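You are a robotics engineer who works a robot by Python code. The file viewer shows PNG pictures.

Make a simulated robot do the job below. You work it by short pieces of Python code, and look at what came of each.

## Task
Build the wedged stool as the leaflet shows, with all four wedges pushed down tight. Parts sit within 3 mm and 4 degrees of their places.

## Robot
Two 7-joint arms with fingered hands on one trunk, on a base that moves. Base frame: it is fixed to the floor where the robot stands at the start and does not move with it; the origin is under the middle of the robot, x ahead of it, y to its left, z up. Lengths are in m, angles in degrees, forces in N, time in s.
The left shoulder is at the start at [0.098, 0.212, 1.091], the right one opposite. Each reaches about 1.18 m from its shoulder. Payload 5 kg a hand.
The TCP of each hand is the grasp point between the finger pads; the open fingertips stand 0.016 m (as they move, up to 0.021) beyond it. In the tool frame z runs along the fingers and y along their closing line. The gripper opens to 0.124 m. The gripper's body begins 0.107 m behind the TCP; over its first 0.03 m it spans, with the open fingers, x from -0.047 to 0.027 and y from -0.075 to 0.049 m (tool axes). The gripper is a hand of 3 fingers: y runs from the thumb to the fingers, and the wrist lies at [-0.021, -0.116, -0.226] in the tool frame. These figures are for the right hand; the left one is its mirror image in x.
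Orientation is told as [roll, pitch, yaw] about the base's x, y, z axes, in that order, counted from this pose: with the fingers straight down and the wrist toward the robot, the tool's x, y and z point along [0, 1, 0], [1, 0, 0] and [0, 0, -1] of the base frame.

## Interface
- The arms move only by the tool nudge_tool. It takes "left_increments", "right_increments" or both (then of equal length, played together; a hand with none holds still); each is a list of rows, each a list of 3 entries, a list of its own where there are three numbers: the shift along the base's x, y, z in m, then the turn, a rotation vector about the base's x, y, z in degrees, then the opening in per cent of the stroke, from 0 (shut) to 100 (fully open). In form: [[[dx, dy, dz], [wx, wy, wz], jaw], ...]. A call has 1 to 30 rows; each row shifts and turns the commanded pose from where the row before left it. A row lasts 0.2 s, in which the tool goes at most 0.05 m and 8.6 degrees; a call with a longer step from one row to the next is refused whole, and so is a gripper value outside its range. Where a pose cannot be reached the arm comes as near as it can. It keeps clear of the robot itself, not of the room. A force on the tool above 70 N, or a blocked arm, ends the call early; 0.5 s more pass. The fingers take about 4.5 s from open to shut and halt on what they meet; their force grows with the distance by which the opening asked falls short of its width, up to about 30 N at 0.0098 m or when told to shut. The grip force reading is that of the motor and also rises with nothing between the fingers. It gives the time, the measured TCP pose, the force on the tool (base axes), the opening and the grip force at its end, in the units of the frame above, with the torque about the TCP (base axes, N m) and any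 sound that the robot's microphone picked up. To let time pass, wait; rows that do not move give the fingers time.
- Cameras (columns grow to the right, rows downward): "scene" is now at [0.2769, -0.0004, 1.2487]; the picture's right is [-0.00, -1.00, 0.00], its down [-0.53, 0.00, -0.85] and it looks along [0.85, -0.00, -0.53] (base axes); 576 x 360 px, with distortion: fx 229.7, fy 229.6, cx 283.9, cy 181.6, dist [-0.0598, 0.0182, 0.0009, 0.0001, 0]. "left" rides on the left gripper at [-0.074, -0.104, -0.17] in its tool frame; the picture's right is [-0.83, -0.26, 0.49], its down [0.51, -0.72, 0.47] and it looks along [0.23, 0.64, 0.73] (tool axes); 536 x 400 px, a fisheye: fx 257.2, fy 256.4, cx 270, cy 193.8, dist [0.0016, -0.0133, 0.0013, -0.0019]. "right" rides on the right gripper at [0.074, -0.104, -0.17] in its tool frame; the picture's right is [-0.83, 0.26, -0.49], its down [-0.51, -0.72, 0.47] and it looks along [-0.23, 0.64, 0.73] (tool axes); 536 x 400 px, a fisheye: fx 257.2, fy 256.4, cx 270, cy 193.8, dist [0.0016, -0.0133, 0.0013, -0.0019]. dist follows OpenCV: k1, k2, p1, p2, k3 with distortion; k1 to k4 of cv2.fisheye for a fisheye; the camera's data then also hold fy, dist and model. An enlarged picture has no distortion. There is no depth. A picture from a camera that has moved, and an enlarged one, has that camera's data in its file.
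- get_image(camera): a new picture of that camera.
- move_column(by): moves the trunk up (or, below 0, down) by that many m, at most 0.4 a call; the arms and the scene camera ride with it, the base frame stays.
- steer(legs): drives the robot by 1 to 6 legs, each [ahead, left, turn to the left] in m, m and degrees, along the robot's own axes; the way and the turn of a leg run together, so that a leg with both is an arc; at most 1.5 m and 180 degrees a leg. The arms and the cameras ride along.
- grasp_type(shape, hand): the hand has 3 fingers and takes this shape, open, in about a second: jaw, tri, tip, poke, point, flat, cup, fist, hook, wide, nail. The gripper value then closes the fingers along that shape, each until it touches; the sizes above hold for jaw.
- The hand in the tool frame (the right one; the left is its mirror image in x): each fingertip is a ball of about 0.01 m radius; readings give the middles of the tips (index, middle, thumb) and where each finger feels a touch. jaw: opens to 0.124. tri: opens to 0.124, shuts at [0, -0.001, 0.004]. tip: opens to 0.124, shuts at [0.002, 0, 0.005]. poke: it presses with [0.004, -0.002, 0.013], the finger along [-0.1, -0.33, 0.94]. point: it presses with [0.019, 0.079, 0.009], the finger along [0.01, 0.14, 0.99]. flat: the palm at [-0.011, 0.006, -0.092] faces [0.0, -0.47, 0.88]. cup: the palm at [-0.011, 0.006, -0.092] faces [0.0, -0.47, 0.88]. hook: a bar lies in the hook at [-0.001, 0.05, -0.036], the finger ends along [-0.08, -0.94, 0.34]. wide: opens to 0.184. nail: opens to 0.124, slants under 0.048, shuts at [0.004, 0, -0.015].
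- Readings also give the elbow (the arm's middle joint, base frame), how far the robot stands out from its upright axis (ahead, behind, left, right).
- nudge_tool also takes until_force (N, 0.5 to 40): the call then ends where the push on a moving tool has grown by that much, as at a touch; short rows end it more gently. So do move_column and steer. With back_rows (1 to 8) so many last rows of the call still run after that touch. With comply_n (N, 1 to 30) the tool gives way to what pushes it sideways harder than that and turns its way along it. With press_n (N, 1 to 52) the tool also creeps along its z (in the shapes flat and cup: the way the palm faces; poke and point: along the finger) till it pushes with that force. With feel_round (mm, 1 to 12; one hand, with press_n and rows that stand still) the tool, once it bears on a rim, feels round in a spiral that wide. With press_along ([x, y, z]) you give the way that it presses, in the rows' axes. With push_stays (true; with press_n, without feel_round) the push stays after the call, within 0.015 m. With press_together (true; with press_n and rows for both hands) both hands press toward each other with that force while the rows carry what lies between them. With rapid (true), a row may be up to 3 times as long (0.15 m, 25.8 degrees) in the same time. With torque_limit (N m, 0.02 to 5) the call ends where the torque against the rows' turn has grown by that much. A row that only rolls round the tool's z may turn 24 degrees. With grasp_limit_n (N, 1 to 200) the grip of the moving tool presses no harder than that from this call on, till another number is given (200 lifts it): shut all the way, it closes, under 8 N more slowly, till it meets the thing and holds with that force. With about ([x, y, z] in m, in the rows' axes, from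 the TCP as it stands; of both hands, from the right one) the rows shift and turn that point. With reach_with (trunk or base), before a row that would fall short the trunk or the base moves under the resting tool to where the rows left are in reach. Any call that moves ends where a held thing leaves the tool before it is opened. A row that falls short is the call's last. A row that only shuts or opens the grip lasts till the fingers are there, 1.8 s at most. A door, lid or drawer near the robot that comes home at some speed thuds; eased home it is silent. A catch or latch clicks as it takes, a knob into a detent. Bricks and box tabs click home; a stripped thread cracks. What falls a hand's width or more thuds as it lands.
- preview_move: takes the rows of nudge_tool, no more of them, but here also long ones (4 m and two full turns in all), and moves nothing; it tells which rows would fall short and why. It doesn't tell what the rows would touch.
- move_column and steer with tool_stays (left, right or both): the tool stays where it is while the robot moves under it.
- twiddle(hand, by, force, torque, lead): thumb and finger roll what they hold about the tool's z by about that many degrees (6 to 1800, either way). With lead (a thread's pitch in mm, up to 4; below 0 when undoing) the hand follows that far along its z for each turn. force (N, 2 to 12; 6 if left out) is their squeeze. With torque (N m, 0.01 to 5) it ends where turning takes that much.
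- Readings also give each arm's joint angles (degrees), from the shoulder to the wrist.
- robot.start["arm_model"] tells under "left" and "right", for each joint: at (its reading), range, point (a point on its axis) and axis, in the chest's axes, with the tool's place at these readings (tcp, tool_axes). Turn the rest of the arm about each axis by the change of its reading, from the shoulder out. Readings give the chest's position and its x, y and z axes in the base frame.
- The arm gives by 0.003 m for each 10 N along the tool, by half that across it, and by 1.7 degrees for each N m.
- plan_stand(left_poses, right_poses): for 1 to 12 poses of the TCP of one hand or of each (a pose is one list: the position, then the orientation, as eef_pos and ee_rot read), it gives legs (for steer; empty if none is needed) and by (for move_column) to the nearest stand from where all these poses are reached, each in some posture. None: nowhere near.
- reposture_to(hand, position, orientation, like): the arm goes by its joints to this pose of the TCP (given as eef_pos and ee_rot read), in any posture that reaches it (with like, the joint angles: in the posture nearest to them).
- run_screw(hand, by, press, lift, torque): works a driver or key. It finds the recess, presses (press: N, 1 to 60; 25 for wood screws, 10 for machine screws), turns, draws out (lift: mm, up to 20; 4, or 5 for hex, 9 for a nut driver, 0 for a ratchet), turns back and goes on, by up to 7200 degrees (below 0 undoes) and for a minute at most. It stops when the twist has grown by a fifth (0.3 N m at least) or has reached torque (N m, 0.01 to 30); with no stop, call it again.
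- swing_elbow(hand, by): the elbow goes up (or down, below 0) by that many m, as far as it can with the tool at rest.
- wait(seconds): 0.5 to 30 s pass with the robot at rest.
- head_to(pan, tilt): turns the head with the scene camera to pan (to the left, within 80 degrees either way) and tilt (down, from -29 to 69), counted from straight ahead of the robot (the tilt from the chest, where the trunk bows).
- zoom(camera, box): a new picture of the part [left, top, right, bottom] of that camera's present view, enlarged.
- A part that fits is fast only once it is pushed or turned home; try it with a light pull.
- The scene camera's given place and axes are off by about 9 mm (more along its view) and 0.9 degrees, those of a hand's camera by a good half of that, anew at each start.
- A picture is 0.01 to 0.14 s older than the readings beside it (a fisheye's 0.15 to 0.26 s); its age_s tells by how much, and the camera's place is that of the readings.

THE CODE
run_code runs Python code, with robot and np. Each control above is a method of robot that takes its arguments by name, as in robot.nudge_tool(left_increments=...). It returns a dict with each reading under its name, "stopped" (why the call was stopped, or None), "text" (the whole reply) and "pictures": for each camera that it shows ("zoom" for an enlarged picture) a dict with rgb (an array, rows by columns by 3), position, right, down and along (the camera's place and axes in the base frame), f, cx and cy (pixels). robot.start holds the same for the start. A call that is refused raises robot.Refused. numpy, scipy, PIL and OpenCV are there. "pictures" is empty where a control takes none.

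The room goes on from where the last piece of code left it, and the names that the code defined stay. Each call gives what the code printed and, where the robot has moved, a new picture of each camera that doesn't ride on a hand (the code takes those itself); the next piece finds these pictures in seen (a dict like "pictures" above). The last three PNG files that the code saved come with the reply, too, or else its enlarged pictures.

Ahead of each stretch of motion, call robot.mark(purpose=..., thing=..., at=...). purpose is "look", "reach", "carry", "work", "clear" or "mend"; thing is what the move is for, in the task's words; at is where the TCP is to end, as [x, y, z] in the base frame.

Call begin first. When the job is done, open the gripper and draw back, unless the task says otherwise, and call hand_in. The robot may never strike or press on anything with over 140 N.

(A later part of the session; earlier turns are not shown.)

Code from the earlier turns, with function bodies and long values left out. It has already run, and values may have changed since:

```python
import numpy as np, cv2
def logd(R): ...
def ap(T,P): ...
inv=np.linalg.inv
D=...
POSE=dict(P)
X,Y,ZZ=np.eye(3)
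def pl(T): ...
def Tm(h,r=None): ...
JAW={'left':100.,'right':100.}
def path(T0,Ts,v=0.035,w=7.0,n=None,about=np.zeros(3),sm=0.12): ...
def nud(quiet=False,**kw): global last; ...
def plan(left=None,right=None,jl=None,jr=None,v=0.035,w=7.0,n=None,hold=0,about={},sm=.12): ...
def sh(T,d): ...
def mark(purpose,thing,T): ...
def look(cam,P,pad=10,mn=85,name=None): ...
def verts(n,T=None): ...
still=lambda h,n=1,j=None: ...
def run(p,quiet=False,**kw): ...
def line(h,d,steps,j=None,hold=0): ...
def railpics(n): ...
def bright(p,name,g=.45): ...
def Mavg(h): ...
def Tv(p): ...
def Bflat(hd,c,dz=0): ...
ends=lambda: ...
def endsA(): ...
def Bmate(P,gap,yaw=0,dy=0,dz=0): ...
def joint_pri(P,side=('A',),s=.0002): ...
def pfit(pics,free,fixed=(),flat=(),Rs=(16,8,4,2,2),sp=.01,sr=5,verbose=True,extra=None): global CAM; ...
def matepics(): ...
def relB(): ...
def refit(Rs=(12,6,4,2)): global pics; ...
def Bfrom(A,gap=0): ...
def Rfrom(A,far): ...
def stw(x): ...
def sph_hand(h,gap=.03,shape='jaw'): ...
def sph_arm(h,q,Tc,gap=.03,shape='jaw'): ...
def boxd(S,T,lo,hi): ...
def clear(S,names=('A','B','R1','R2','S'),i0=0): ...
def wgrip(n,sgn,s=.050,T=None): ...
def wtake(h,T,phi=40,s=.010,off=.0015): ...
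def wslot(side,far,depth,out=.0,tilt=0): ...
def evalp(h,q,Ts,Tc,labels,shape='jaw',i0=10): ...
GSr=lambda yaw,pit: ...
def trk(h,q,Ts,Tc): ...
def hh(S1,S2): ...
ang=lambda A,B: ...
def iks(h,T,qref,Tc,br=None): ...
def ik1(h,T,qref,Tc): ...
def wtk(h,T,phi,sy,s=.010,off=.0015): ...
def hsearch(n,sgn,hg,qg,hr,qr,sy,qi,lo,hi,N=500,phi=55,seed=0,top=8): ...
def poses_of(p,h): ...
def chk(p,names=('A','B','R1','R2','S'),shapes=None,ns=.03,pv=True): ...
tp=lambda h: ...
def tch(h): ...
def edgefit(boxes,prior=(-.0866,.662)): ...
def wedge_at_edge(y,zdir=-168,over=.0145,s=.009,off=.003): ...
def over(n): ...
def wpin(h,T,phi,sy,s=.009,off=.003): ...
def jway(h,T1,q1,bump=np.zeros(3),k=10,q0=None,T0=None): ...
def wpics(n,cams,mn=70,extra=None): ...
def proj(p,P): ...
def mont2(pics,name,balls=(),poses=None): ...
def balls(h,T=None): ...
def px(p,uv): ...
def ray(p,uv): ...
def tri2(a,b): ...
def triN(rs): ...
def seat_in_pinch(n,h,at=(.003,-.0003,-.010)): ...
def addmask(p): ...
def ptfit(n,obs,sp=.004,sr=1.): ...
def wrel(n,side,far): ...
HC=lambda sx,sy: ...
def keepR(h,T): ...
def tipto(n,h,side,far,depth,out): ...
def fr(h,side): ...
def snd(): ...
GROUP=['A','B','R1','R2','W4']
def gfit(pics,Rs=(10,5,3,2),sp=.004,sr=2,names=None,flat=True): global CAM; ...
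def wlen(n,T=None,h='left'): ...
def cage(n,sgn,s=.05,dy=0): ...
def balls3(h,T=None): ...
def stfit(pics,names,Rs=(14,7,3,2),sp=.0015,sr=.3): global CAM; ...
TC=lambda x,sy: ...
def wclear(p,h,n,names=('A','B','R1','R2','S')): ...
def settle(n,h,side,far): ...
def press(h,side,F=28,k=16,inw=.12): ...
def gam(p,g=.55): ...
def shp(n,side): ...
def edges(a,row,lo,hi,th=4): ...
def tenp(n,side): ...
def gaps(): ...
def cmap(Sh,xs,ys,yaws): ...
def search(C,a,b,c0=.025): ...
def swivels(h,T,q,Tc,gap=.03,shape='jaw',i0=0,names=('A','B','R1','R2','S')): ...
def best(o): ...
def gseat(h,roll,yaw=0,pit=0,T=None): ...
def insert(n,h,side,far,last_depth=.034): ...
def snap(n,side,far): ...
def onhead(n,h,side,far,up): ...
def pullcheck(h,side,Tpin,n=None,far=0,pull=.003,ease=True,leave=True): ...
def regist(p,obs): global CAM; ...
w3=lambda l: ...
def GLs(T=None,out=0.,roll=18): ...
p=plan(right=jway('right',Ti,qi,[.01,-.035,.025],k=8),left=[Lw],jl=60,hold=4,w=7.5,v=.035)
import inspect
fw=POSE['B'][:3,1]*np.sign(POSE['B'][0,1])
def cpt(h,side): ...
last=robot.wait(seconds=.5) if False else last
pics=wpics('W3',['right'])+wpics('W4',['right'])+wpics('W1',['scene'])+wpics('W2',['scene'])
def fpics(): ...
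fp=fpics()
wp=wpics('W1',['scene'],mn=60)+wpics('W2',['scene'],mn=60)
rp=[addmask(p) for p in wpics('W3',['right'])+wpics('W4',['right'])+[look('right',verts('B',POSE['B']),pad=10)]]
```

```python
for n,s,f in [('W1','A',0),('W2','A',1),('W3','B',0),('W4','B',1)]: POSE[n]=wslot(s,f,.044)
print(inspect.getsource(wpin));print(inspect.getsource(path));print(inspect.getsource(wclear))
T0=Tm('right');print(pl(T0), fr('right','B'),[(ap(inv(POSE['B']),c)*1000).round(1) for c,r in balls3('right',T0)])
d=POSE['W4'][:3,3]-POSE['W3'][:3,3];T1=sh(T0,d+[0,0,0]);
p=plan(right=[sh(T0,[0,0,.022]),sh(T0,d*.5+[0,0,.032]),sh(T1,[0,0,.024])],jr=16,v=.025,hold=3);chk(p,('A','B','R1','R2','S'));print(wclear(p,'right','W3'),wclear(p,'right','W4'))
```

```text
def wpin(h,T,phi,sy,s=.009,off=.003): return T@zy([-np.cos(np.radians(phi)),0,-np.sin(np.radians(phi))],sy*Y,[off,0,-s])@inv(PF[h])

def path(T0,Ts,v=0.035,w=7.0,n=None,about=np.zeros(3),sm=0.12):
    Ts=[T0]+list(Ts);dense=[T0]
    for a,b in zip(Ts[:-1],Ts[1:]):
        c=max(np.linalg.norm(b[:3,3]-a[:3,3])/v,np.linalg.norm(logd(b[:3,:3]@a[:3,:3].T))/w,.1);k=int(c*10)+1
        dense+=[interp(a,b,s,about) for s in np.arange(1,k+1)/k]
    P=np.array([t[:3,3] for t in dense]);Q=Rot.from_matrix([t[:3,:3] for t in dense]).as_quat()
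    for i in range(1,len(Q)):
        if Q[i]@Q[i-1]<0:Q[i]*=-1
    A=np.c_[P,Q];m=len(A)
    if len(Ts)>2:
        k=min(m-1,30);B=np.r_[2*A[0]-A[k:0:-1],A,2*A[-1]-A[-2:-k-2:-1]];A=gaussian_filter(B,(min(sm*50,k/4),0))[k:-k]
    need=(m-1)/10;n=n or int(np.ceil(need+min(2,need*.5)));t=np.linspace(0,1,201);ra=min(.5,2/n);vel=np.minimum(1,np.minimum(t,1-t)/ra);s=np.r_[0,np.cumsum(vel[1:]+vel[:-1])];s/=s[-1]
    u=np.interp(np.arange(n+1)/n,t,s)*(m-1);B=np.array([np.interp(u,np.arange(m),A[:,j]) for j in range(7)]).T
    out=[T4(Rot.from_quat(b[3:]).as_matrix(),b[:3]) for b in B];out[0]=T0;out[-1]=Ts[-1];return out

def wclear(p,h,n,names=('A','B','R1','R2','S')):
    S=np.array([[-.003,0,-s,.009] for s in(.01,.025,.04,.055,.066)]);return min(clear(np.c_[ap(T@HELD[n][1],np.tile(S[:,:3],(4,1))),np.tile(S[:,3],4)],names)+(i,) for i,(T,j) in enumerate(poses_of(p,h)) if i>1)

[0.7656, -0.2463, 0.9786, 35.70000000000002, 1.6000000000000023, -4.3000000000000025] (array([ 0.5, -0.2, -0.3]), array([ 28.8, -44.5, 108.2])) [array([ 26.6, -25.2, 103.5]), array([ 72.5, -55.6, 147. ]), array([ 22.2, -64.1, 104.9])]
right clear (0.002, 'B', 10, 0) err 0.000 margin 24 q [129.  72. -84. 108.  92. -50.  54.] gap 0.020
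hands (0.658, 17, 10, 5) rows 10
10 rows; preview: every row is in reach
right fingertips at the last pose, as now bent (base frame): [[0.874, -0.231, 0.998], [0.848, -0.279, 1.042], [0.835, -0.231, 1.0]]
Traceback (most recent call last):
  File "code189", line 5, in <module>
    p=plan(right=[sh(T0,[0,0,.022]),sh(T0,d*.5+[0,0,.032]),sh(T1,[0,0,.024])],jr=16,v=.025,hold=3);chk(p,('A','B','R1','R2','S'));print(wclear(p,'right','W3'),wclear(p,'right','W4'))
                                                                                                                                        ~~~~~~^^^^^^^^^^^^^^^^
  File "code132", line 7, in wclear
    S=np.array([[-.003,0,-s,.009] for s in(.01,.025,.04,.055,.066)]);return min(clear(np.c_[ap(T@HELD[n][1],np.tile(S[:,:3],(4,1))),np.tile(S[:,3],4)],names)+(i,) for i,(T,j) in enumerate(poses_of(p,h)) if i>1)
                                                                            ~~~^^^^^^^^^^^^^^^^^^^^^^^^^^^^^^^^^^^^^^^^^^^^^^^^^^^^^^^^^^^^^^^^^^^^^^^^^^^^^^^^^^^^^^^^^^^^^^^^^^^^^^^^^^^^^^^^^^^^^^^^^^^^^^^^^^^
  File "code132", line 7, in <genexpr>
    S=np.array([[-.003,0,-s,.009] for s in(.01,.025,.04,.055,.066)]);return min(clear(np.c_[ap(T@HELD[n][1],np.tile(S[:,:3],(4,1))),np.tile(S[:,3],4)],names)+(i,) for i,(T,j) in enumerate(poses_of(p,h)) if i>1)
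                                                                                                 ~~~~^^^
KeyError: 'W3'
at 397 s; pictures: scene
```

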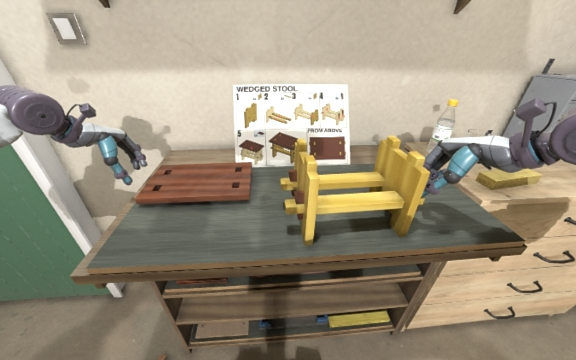

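```python
o=POSE['B'][:3,0];T1=sh(T0,d+o*.0005)
p=plan(right=[sh(T0,o*.004+[0,0,.033]),sh(T0,d*.5+o*.007+[0,0,.040]),sh(T1,o*.004+[0,0,.033]),T1],jr=16,v=.022,hold=2,sm=.08);chk(p,('A','B','R1','R2','S'));
for T,j in poses_of(p,'right'): print([(ap(inv(POSE['B']),c)*1000).round(0) for c,r in balls3('right',T)][::2])
```

```text
right clear (0.003, 'B', 10, 0) err 0.000 margin 24 q [127.  72. -85. 108.  91. -48.  54.] gap 0.020
hands (0.661, 17, 10, 6) rows 12
12 rows; preview: every row is in reach
right fingertips at the last pose, as now bent (base frame): [[0.874, -0.232, 0.975], [0.848, -0.28, 1.018], [0.835, -0.232, 0.976]]
[array([ 27., -25., 108.]), array([ 23., -64., 110.])]
[array([ 29., -25., 122.]), array([ 25., -64., 124.])]
[array([ 31., -18., 136.]), array([ 27., -57., 138.])]
[array([ 32.,  -0., 140.]), array([ 28., -39., 142.])]
[array([ 33.,  20., 142.]), array([ 29., -19., 144.])]
[array([ 33.,  40., 140.]), array([ 28.,   1., 142.])]
[array([ 31.,  58., 136.]), array([ 27.,  19., 137.])]
[array([ 29.,  65., 122.]), array([ 25.,  26., 124.])]
[array([ 28.,  65., 108.]), array([ 23.,  26., 109.])]
[array([ 27.,  65., 103.]), array([ 23.,  26., 105.])]
[array([ 27.,  65., 103.]), array([ 23.,  26., 105.])]
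[array([ 27.,  65., 103.]), array([ 23.,  26., 105.])]
at 397 s; pictures: scene
```

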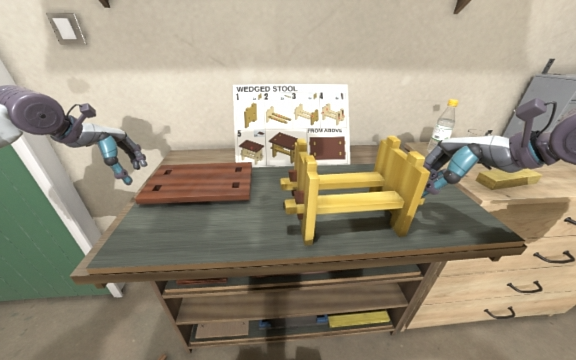

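```python
mark('work','wedge',T1)
p=plan(right=[sh(T0,o*.004+[0,0,.033]),sh(T0,d*.5+o*.007+[0,0,.040]),sh(T1,o*.004+[0,0,.033]),T1],jr=14,v=.020,hold=1,sm=.08)
run(p,quiet=True);print(fr('right','B'));tch('right')
if np.linalg.norm(last['right_contact_force'])<3:
    nud(quiet=True,grasp_limit_n=10,right_increments=still('right',3,0));print(fr('right','B'));tch('right')
    za=wpics('W4',['right'])
    nud(quiet=True,right_increments=line('right',ZZ,[.0018]*2,hold=4));print('pull',fr('right','B'));tch('right')
    zb=wpics('W4',['right']);mont2(za+zb,'m.png')
```

```text
(array([0.5, 0.4, 0.6]), array([ 28.6,  45.7, 107.8]))
 tips [[0.0024, 0.0186, 0.0068], [-0.0131, -0.0045, -0.0561], [-0.0001, -0.0204, 0.0047]] touch None gap 0.0151 gf 0.0 F None [0.5, -0.4, 0.6] p [0.8551, -0.2352, 0.9783] t 400.0
(array([-0.3, -0.3, -0. ]), array([ 28.1,  45.5, 107.6]))
 tips [[0.0044, 0.0106, 0.0045], [-0.0117, -0.0047, -0.0687], [-0.0002, -0.0143, 0.0031]] touch [[0.0025, 0.0035, 0.0052], None, [0.0006, -0.0068, 0.0038]] gap 0.0046 gf 9.9 F [-0.29, 0.24, -0.01] [-0.5, 0.5, 0.3] p [0.8549, -0.2348, 0.9781] t 401.7
pull (array([ 0.2, -0.1, -0.3]), array([ 29. ,  46. , 111.6]))
 tips [[0.0044, 0.0106, 0.0045], [-0.0133, -0.0034, -0.071], [-0.0002, -0.0137, 0.0031]] touch [[0.0026, 0.0051, 0.0046], None, [0.0019, -0.0051, 0.0039]] gap 0.0043 gf 9.6 F [-0.08, -0.19, -0.3] [0.0, 1.0, -0.2] p [0.8555, -0.2356, 0.9821] t 403.1
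at 403 s; pictures: scene, m.png
```

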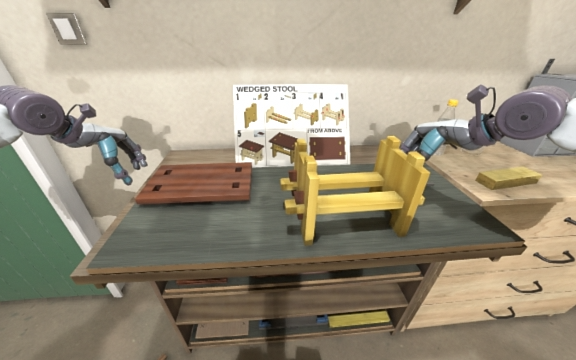

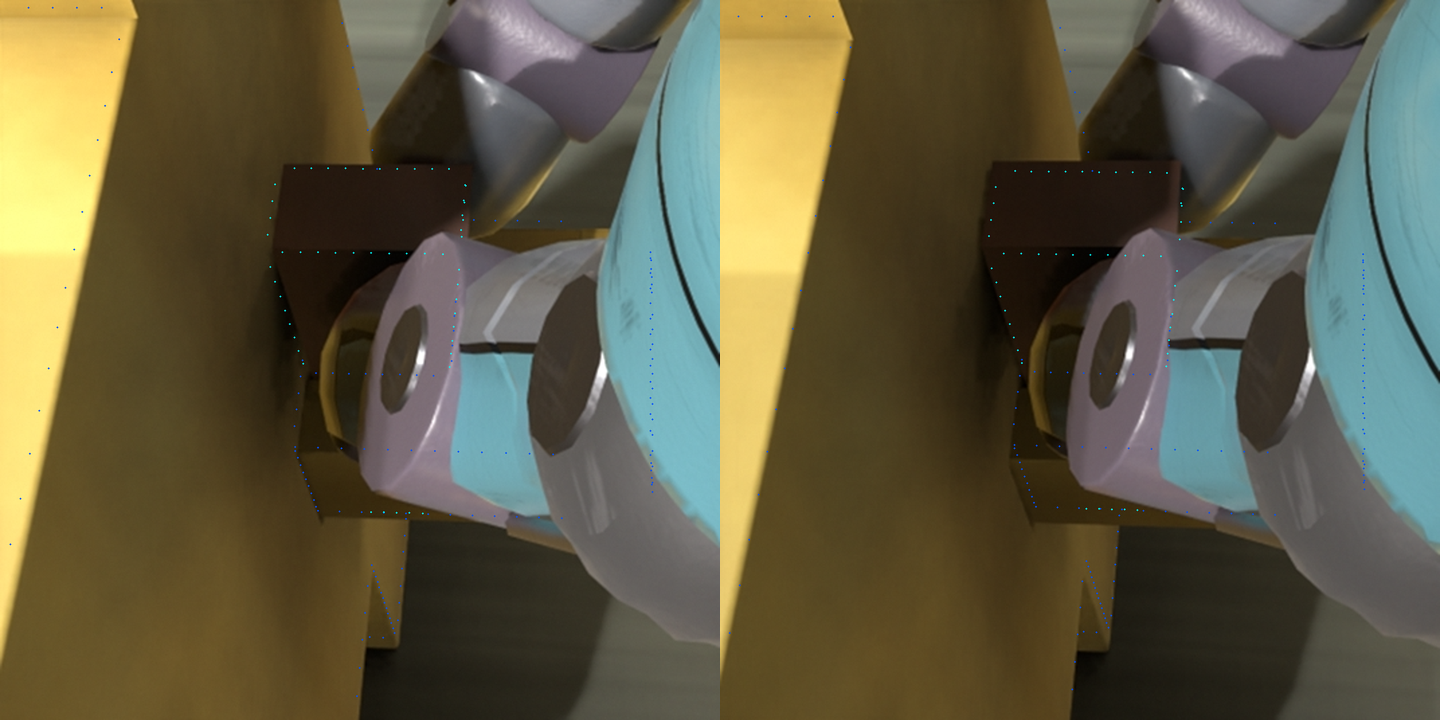

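```python
mark('work','wedge',sh(Tm('right'),[0,0,-.004]))
nud(quiet=True,grasp_limit_n=22,right_increments=line('right',ZZ,[.006,.008,.004])+line('right',-ZZ,[.004,.008,.004],hold=2));print(fr('right','B'),cpt('right','B'));tch('right')
for s in (.003,.003,.004):
    nud(quiet=True,right_increments=line('right',-ZZ,[s],hold=2));print(fr('right','B'),cpt('right','B'));tch('right');snd()
    if last['right_contact_force'][2]>12: break
```

```text
(array([-0.5, -0.3,  0.7]), array([ 30.4,  44.3, 114. ])) [array([ 27.3,  49.8, 110.9]), None, array([ 25.7,  40.4, 111.7])]
 tips [[0.0026, 0.0109, 0.0054], [-0.0133, -0.0034, -0.071], [-0.0007, -0.0118, 0.0033]] touch [[0.0016, 0.0049, 0.0049], None, [0.0017, -0.0046, 0.0043]] gap 0.0027 gf 22.4 F [-0.39, 0.44, 0.71] [0.6, 0.4, -0.1] p [0.8539, -0.2372, 0.9845] t 404.8
(array([-0.2, -0.2, -0.1]), array([ 28.4,  45.5, 112.4])) [array([ 25.4,  51.1, 110.4]), None, array([ 24.7,  41.2, 110.2])]
 tips [[0.0026, 0.0109, 0.0054], [-0.0133, -0.0034, -0.071], [-0.0007, -0.0118, 0.0033]] touch [[0.0021, 0.005, 0.0039], None, [0.0008, -0.0049, 0.0035]] gap 0.0027 gf 21.9 F [-0.24, 0.16, -0.12] [0.6, -0.9, 0.0] p [0.8549, -0.235, 0.9829] t 405.6
(array([-0.3, -0.1,  0.3]), array([ 29.8,  45. , 110.1])) [array([ 26.3,  50.8, 107.5]), None, array([ 25.8,  40.4, 107.5])]
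 tips [[0.0026, 0.0109, 0.0054], [-0.0133, -0.0034, -0.071], [-0.0007, -0.0118, 0.0033]] touch [[0.0022, 0.005, 0.0047], None, [0.0008, -0.0053, 0.004]] gap 0.0027 gf 21.7 F [-0.11, 0.26, 0.33] [0.0, 0.3, -0.1] p [0.8546, -0.2365, 0.9806] t 406.3
(array([-0.5,  0.4,  3.9]), array([ 29. ,  44.2, 106.5])) [array([ 24.7,  49.9, 103.7]), None, array([ 24.4,  40.5, 104.2])]
 tips [[0.0026, 0.0109, 0.0054], [-0.0133, -0.0034, -0.071], [-0.0007, -0.0118, 0.0033]] touch [[0.0027, 0.0048, 0.0053], None, [0.0016, -0.0045, 0.0042]] gap 0.0027 gf 21.6 F [0.3, 0.54, 3.88] [0.1, 0.2, 4.1] p [0.8537, -0.2358, 0.977] t 407.0
at 407 s; pictures: scene
```

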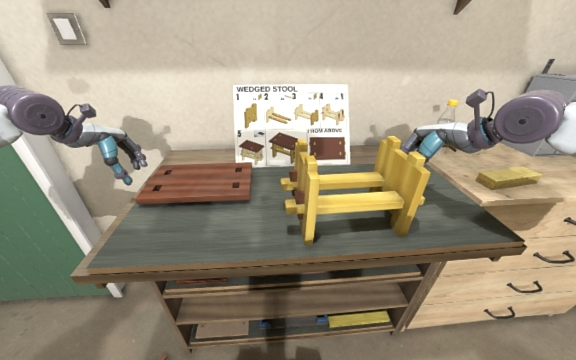

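```python
for s in (.004,.004,.004):
    nud(quiet=True,right_increments=line('right',-ZZ-o*.06,[s],hold=2));print(fr('right','B'),cpt('right','B'));tch('right');snd()
    if last['right_contact_force'][2]>17: break
zb=wpics('W4',['right'])+wpics('W2',['scene'],mn=60);mont2(zb,'m.png')
```

```text
(array([0.2, 0.5, 8.8]), array([ 28.9,  44. , 106.1])) [array([ 25.6,  50.6, 104.1]), None, array([ 25.5,  39.8, 103.5])]
 tips [[0.0026, 0.0109, 0.0054], [-0.0133, -0.0034, -0.071], [-0.0007, -0.0118, 0.0033]] touch [[0.0025, 0.0058, 0.0042], None, [0.0004, -0.0048, 0.0037]] gap 0.0031 gf 22.8 F [0.56, -0.12, 8.79] [1.0, -1.1, 9.2] p [0.8535, -0.2357, 0.9766] t 408.1
(array([ 0.9,  1.1, 14.3]), array([ 29.5,  45.5, 104.8])) [array([ 25.9,  52.1, 102.5]), None, array([ 24.7,  41.4, 102.6])]
 tips [[0.0026, 0.0109, 0.0054], [-0.0133, -0.0034, -0.071], [-0.0007, -0.0118, 0.0033]] touch [[0.0026, 0.0058, 0.0046], None, [0.0018, -0.0049, 0.0042]] gap 0.0027 gf 22.4 F [1.15, -0.72, 14.32] [0.9, -1.1, 13.8] p [0.855, -0.2362, 0.9753] t 408.9
(array([ 1.2, -1.2, 19.7]), array([ 28.3,  43.8, 103.4])) [array([ 25.1,  49.5, 100.7]), None, array([ 23.9,  39.3, 101.6])]
 tips [[0.0026, 0.0109, 0.0054], [-0.0133, -0.0034, -0.071], [0.0012, -0.0131, 0.0031]] touch [[0.0019, 0.005, 0.0046], None, [0.0016, -0.0052, 0.0036]] gap 0.0033 gf 22.4 F [-1.11, -1.24, 19.73] [-0.8, -1.8, 19.0] p [0.8532, -0.2352, 0.9739] t 409.7
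at 410 s; pictures: scene, m.png
```

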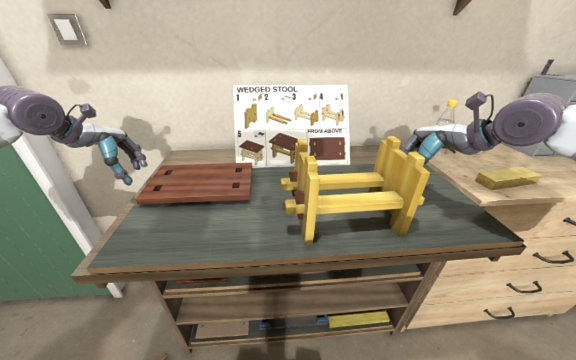

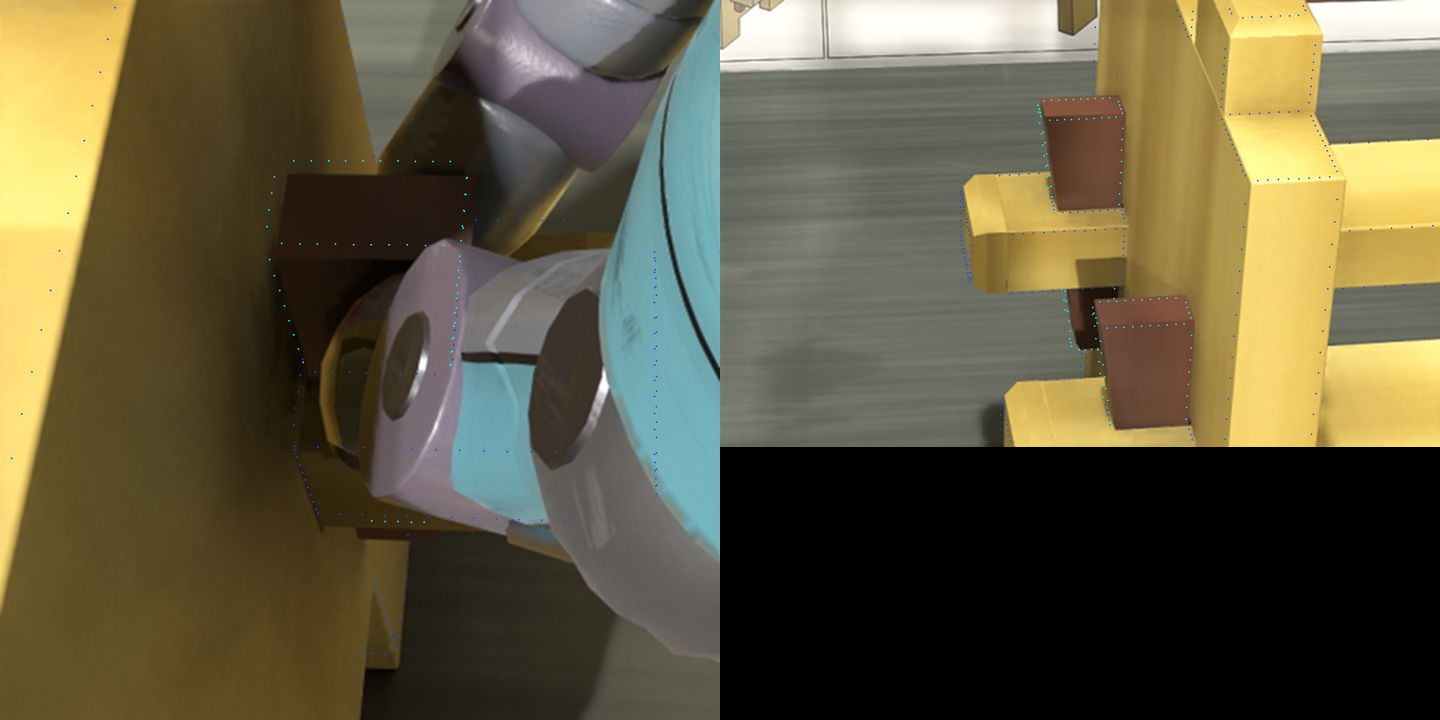

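```python
Z=[wpics('W4',['right'])[0]]
nud(quiet=True,grasp_limit_n=30,right_increments=line('right',-ZZ-o*.06+fw*.06,[.003,.003],hold=3));print(fr('right','B'),cpt('right','B'));tch('right');snd();Z+=wpics('W4',['right'])
F=last['right_mean force'][2];up=F/1400
nud(quiet=True,right_increments=line('right',ZZ+o*.04,[up*.25,up*.45,up*.3],hold=3));print(fr('right','B'),cpt('right','B'));tch('right');Z+=wpics('W4',['right'])
mont2(Z,'m.png')
```

```text
(array([ 2.7, -0.8, 27.4]), array([ 29.2,  44. , 101.9])) [array([25.9, 49.9, 99.1]), None, array([24.8, 38.2, 98.8])]
 tips [[0.0026, 0.0109, 0.0054], [-0.0133, -0.0034, -0.071], [0.0015, -0.0127, 0.0027]] touch [[0.0019, 0.0052, 0.0048], None, [0.0007, -0.0065, 0.0045]] gap 0.0034 gf 30.1 F [-0.53, -2.69, 27.41] [-0.8, -2.0, 27.3] p [0.8535, -0.2361, 0.9724] t 410.8
(array([-0.8, -0.4, -2.4]), array([ 28. ,  46.2, 106.1])) [array([ 25.1,  51. , 102.8]), None, array([ 24.2,  41.6, 104. ])]
 tips [[0.0026, 0.0109, 0.0054], [-0.0133, -0.0034, -0.071], [0.0, -0.0126, 0.0035]] touch [[0.0012, 0.0043, 0.0048], None, [0.001, -0.0052, 0.0035]] gap 0.0029 gf 30.3 F [-0.5, 0.78, -2.43] [-1.2, 1.2, -3.3] p [0.8555, -0.2346, 0.9766] t 412.3
at 412 s; pictures: scene, m.png
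```

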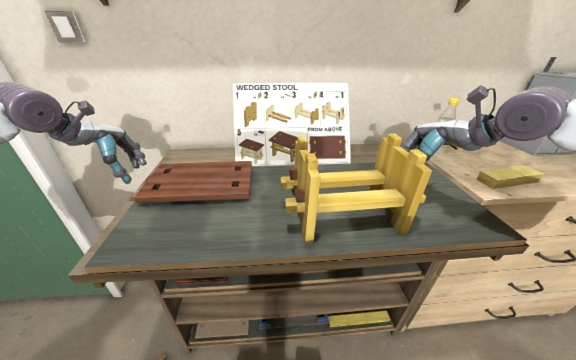

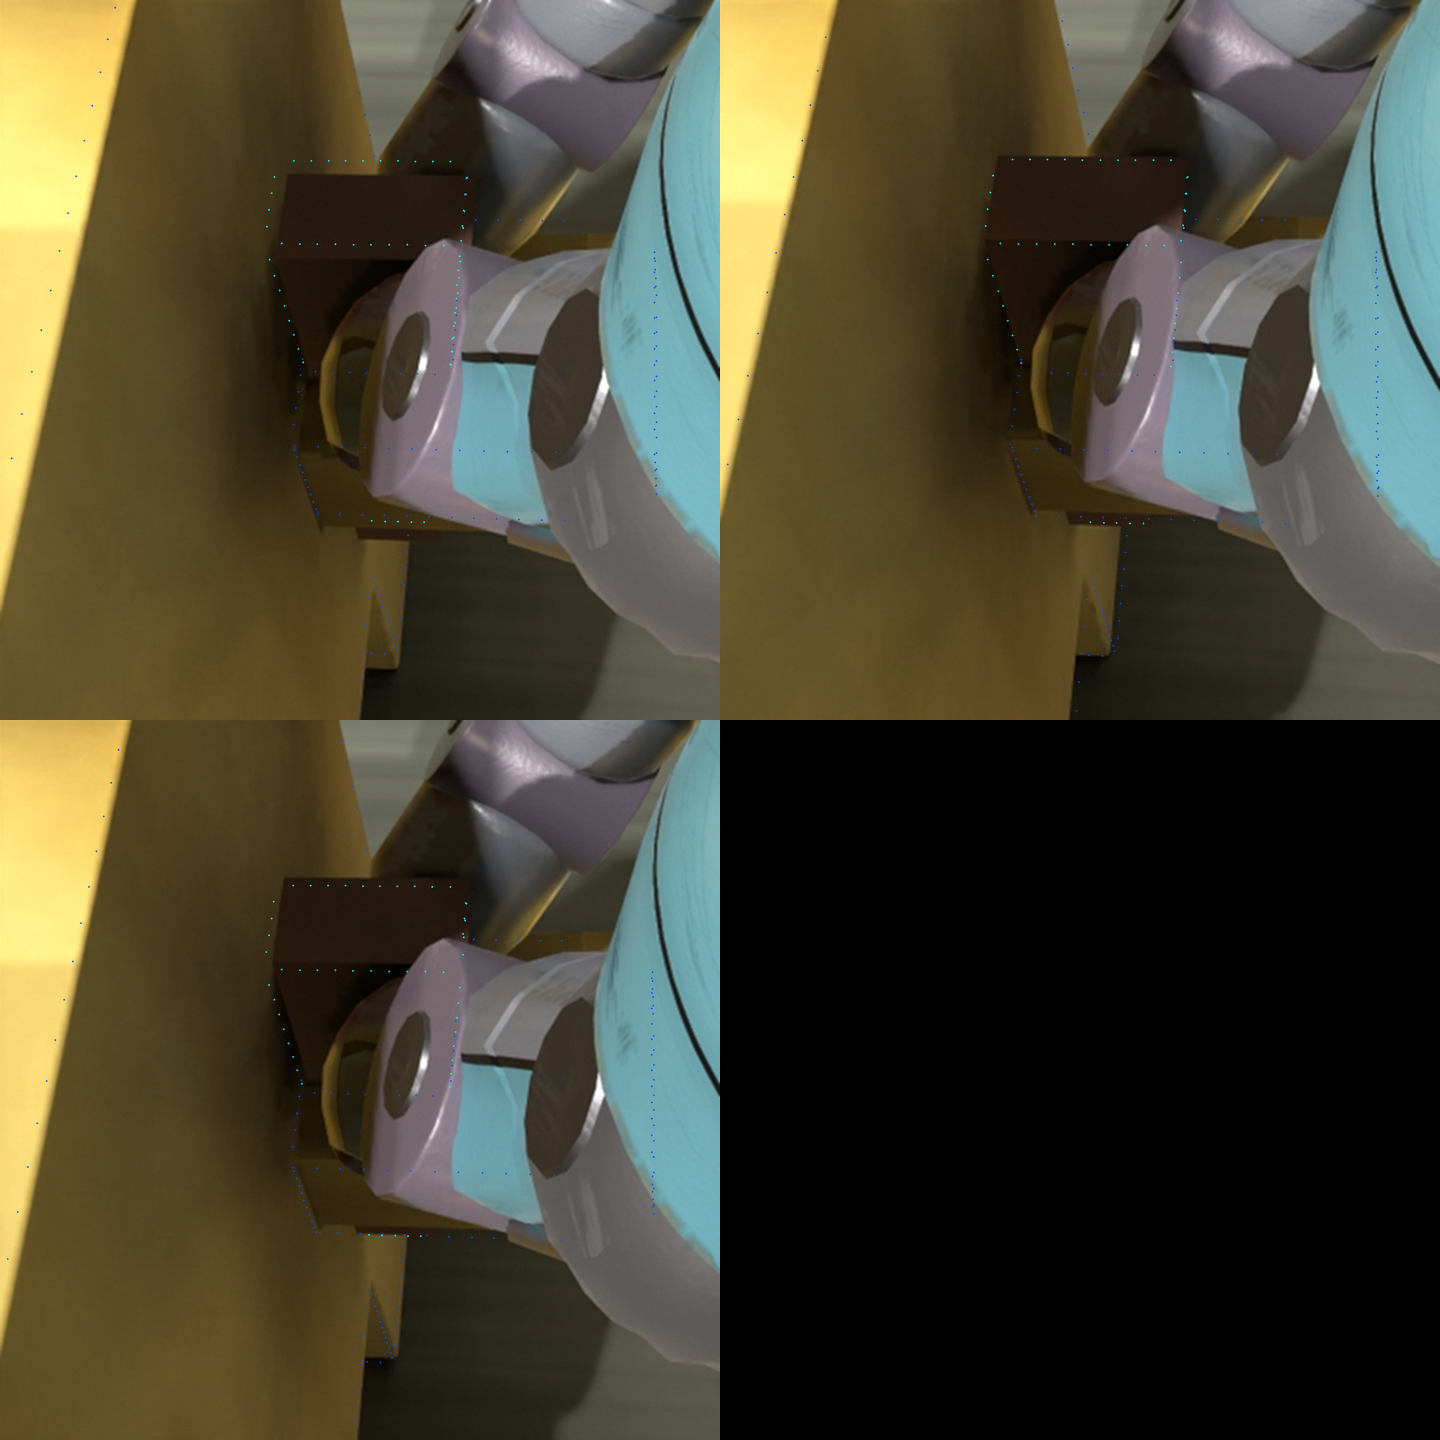

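```python
for i in range(3):
    last=robot.wait(seconds=1.5);print(fr('right','B'))
Z+=wpics('W4',['right']);mont2(Z[-2:],'m.png')
```

```text
(array([-0.8, -0.2, -2.5]), array([ 28.1,  46.3, 106. ]))
(array([-0.8, -0.1, -2.6]), array([ 28.1,  46.3, 105.9]))
(array([-0.6, -0. , -2.2]), array([ 28.2,  46.2, 105.9]))
at 417 s; pictures: scene, m.png
```

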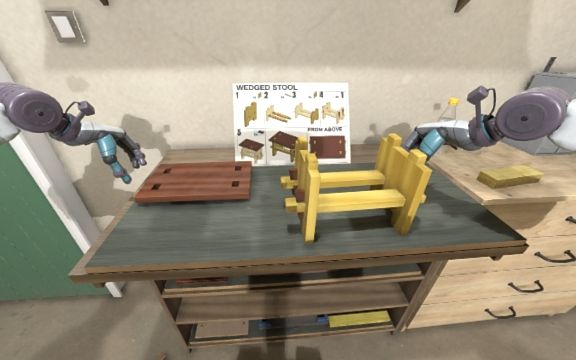

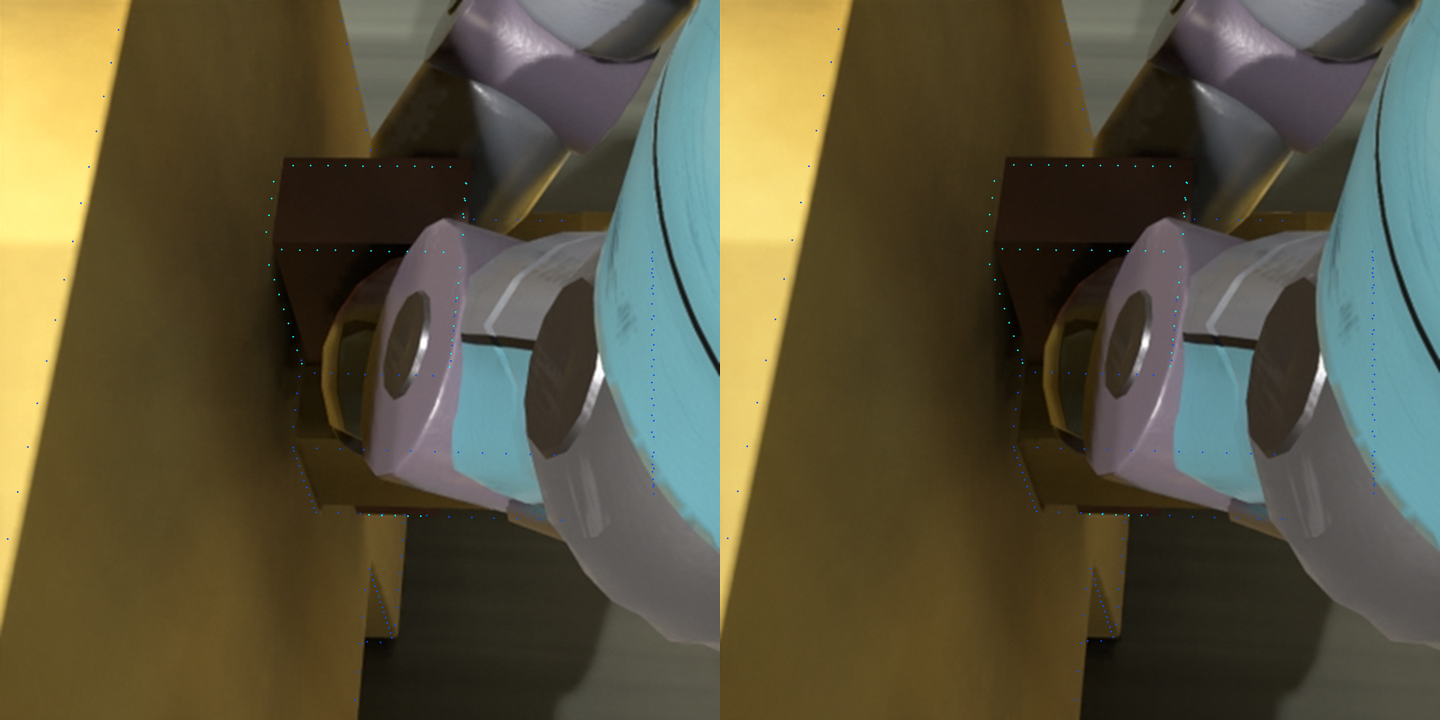

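```python
fp=fpics();wp=wpics('W1',['scene'],mn=60)+wpics('W2',['scene'],mn=60);gfit(fp+wp)
def wfit(pics,ns,fixed):
    sf={'W1':('A',0),'W2':('A',1),'W3':('B',0),'W4':('B',1)}
    def ex(P):
        r=[]
        for n in ns:
            R=inv(wslot(*sf[n],0))@P[n];c=ap(R,[-D['w1']/2,0,-.035]);r+=[c[1]/.00005,logd(R[:3,:3])[2]/.3]
        return np.array(r)
    pfit(pics,ns,fixed,Rs=(8,4,2,2),sp=.003,sr=3,extra=ex,verbose=False)
    for n in ns: wrel(n,*sf[n])
wfit(wp,['W1','W2'],['A','R1','R2']);mont2(wp,'m.png')
print(pl(wpin('right',wslot('B',1,.044),55,1)),pl(Tm('right')))
TL2=wpin('left',wslot('A',1,.044),55,-1,off=.005);print(pl(TL2),(ap(inv(POSE['A']),TL2[:3,3])*1000).round(1))
oa=POSE['A'][:3,0];Tpre=sh(TL2,oa*.012+[0,0,.03])
p=plan(left=[sh(Tm('left'),[0,-.03,.04]),sh(Tpre,oa*.08+[0,0,.01]),Tpre],jl=16,hold=3);chk(p,shapes={'left':'tip'})
```

```text
fit: s/A 240/256 0.34 s/B 103/120 0.27 s/R1 120/137 0.57 s/R2 123/140 0.25 s/A 67/74 0.31 s/B 248/274 0.36 s/R1 79/79 0.76 s/R2 99/102 0.30 s/A 190/200 0.30 s/B 194/213 0.36 s/R1 116/137 0.57 s/R2 141/160 0.20 s/A 61/63 0.34 s/R1 47/61 0.34 s/R2 69/79 0.70 s/A 80/83 0.52 s/R1 54/69 0.41 s/R2 21/28 0.34
frame moved [ 0.1 -1.   0. ] [0.   0.   0.22]
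W1 moved mm [ 0.  -0.   0.3] deg [-0.59  1.64 -0.08] sd [0.1 0.1 0.1] [0.12 0.2  0.26]
W2 moved mm [ 0.  -0.1  0.6] deg [-0.47  1.1  -0.03] sd [0.1 0.1 0.1] [0.14 0.25 0.28]
W1 tip (out,across,up) mm [ -0.2   1.1 -43.6] head [ 0.2 -1.  26.9] rot [ 1.7  0.4 -0.1]
W2 tip (out,across,up) mm [ -0.3   0.7 -43.3] head [ 0.1 -0.7 27.2] rot [ 1.1  0.3 -0. ]
[0.8542073573418456, -0.23302055011636488, 0.9773874505939295, 35.106315373141506, 1.3268805749081944, -4.858266320799432] [0.8556, -0.2348, 0.9764, 35.7, 1.5000000000000084, -4.400000000000003]
[0.82038891286797, 0.038018337694958465, 0.9773494715456784, -35.047512554195784, 1.3559432889230816, 19.05564265358261] [ 27.5 -44.2 106.9]
left clear (0.013, 'A', 10, 15) err 0.000 margin 20 q [122.  44. -72. 122.  54. -78. 109.] gap 0.020
hands (0.255, 10, 10, 15) rows 19
19 rows; preview: every row is in reach
left fingertips at the last pose, as now bent (base frame): [[0.866, 0.055, 1.008], [0.859, 0.074, 0.993], [0.774, 0.032, 1.006]]
at 417 s; pictures: scene, m.png
```

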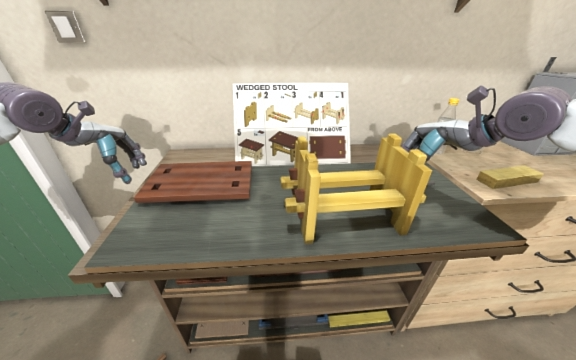

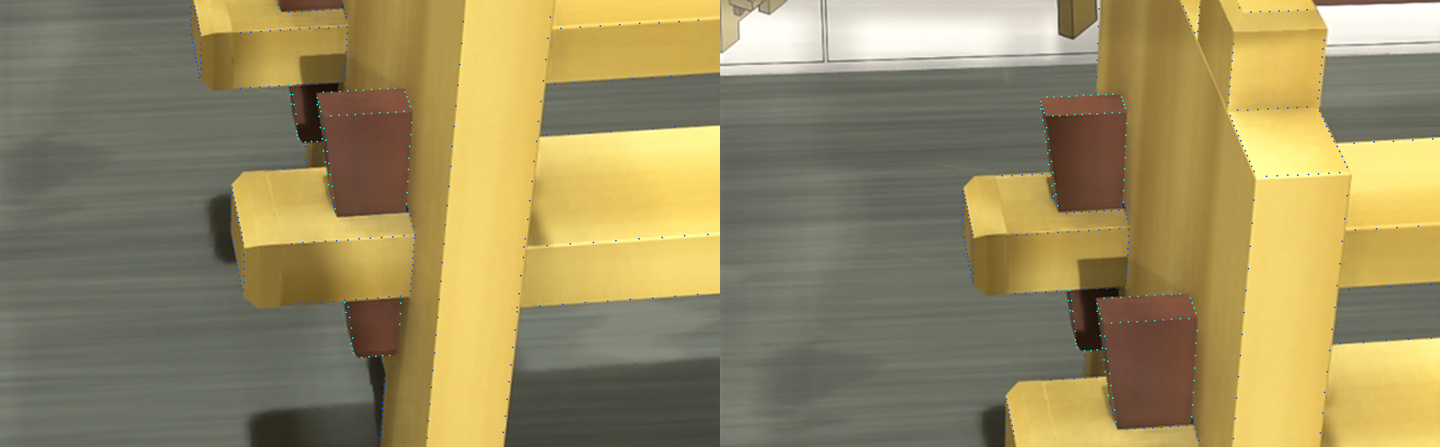

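```python
mark('reach','wedge',TL2)
last=robot.grasp_type(shape='tip',hand='left');JAW['left']=100
p=plan(left=[sh(Tm('left'),[0,-.03,.04]),sh(Tpre,oa*.08+[0,0,.01]),Tpre],jl=14,hold=3);n=len(p['left_increments'])
p['right_increments']=line('right',-ZZ,[.0017])+still('right',1)+still('right',n-2,14)
run(p,quiet=True,grasp_limit_n=22);tch('left');tch('right');print(last['left_joint angles'],last['left_elbow'])
lp=[addmask(p) for p in [look('left',verts('A',POSE['A']),pad=10)]+wpics('W2',['left'])];Tvl=stfit(lp,['A','R1','R2','W2','W1']);mont2(lp,'m.png',balls3('left',Tvl))
print([(ap(inv(POSE['A']),c)*1000).round(1) for c,r in balls3('left',Tvl)][::2])
```

```text
tips [[-0.0024, 0.0182, 0.0051], [0.0135, -0.0034, -0.0568], [-0.0002, -0.0197, 0.0028]] touch None gap 0.018 gf 0.1 F [0.41, -0.13, 0.06] [-0.1, -0.9, -0.4] p [0.8195, 0.0503, 1.0085] t 421.7
 tips [[0.0016, 0.0193, 0.0055], [-0.0131, -0.0047, -0.0579], [0.0005, -0.0201, 0.0027]] touch None gap 0.0197 gf 0.1 F [0.12, 0.2, 0.27] [0.0, 0.2, 0.9] p [0.855, -0.2352, 0.9743] t 421.7
[121.3, 43.7, -72.3, 122.2, 54.1, -78.2, 109.1] [0.5476, 0.5653, 1.0721]
fit: l/A 257/266 0.36 l/R1 84/103 0.26 l/R2 85/98 0.22 l/W2 17/17 0.57 l/W1 30/45 0.61 l/A 42/62 0.87 l/R1 13/27 0.31 l/W2 17/17 0.42
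tool by vision - reading [-0.6 -1.2 -2.6] [ 0.38  0.28 -0.15]
[array([ 37.7, -62.8, 132.1]), array([ 33.1, -25.1, 133.8])]
at 422 s; pictures: scene, m.png
```

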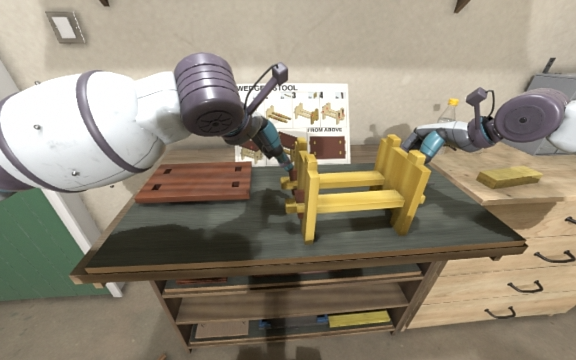

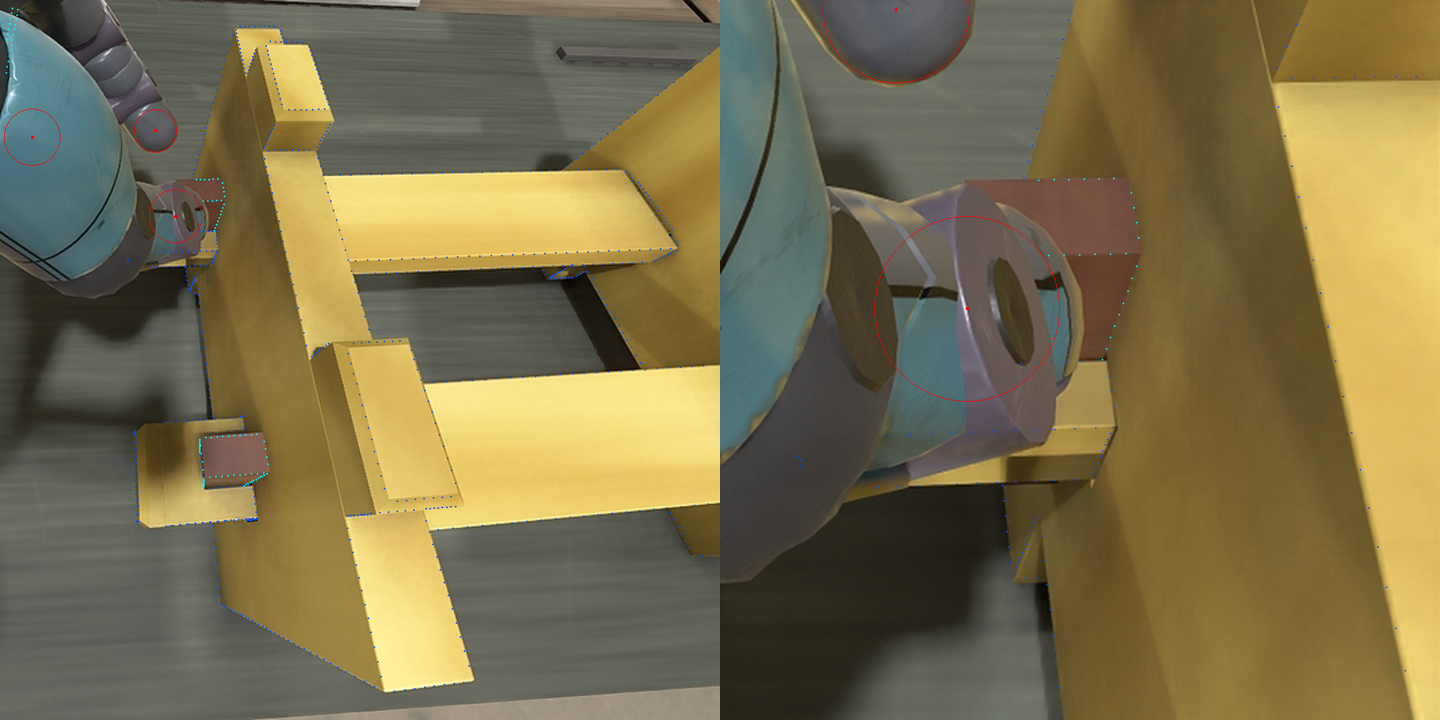

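```python
dA=POSE['A'][:3,:3]@[-.0105,-.0014,-.0275];L=np.linalg.norm(dA);mark('work','wedge',sh(Tm('left'),dA))
nud(quiet=True,left_increments=line('left',dA,[L*.3,L*.4,L*.3],hold=1));print(fr('left','A'))
if np.linalg.norm(last['left_contact_force'])<3:
    nud(quiet=True,grasp_limit_n=22,left_increments=still('left',3,0));print(fr('left','A'),cpt('left','A'));tch('left')
    za=wpics('W2',['scene'],mn=60)+wpics('W2',['left'])
    nud(quiet=True,left_increments=line('left',ZZ,[.0012]*2,hold=4));print('pull',fr('left','A'),cpt('left','A'));tch('left')
    zb=wpics('W2',['scene'],mn=60)+wpics('W2',['left']);mont2(za+zb,'m.png')
```

```text
(array([-0.4, -0.4, -0.7]), array([ 29.1, -45.8, 110.2]))
(array([-0.1, -0.4,  0.2]), array([ 27.1, -46.2, 110.8])) [array([ 23.2, -50.6, 109.4]), None, array([ 26.8, -40.8, 107.2])]
 tips [[-0.0044, 0.01, 0.0047], [0.013, -0.0029, -0.0687], [0.0043, -0.0125, 0.0018]] touch [[-0.0031, 0.0035, 0.0038], None, [0.0028, -0.0052, 0.0026]] gap 0.0049 gf 22.3 F [0.39, -0.03, 0.2] [1.2, -1.3, 0.9] p [0.8224, 0.0379, 0.9812] t 424.7
pull (array([ 0.8, -0.1, -0.7]), array([ 28.1, -46.1, 111.4])) [array([ 21. , -52.9, 111.7]), None, array([ 23.8, -42.6, 110.9])]
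 tips [[-0.0096, 0.0109, 0.0053], [0.013, -0.0038, -0.0708], [-0.0001, -0.0114, 0.0013]] touch [[-0.0071, 0.0051, 0.0045], None, [-0.0025, -0.0043, 0.0025]] gap 0.0057 gf 22.0 F [-0.01, 0.85, -0.66] [0.4, 1.0, -0.2] p [0.8222, 0.0389, 0.9818] t 426.4
at 426 s; pictures: scene, m.png
```

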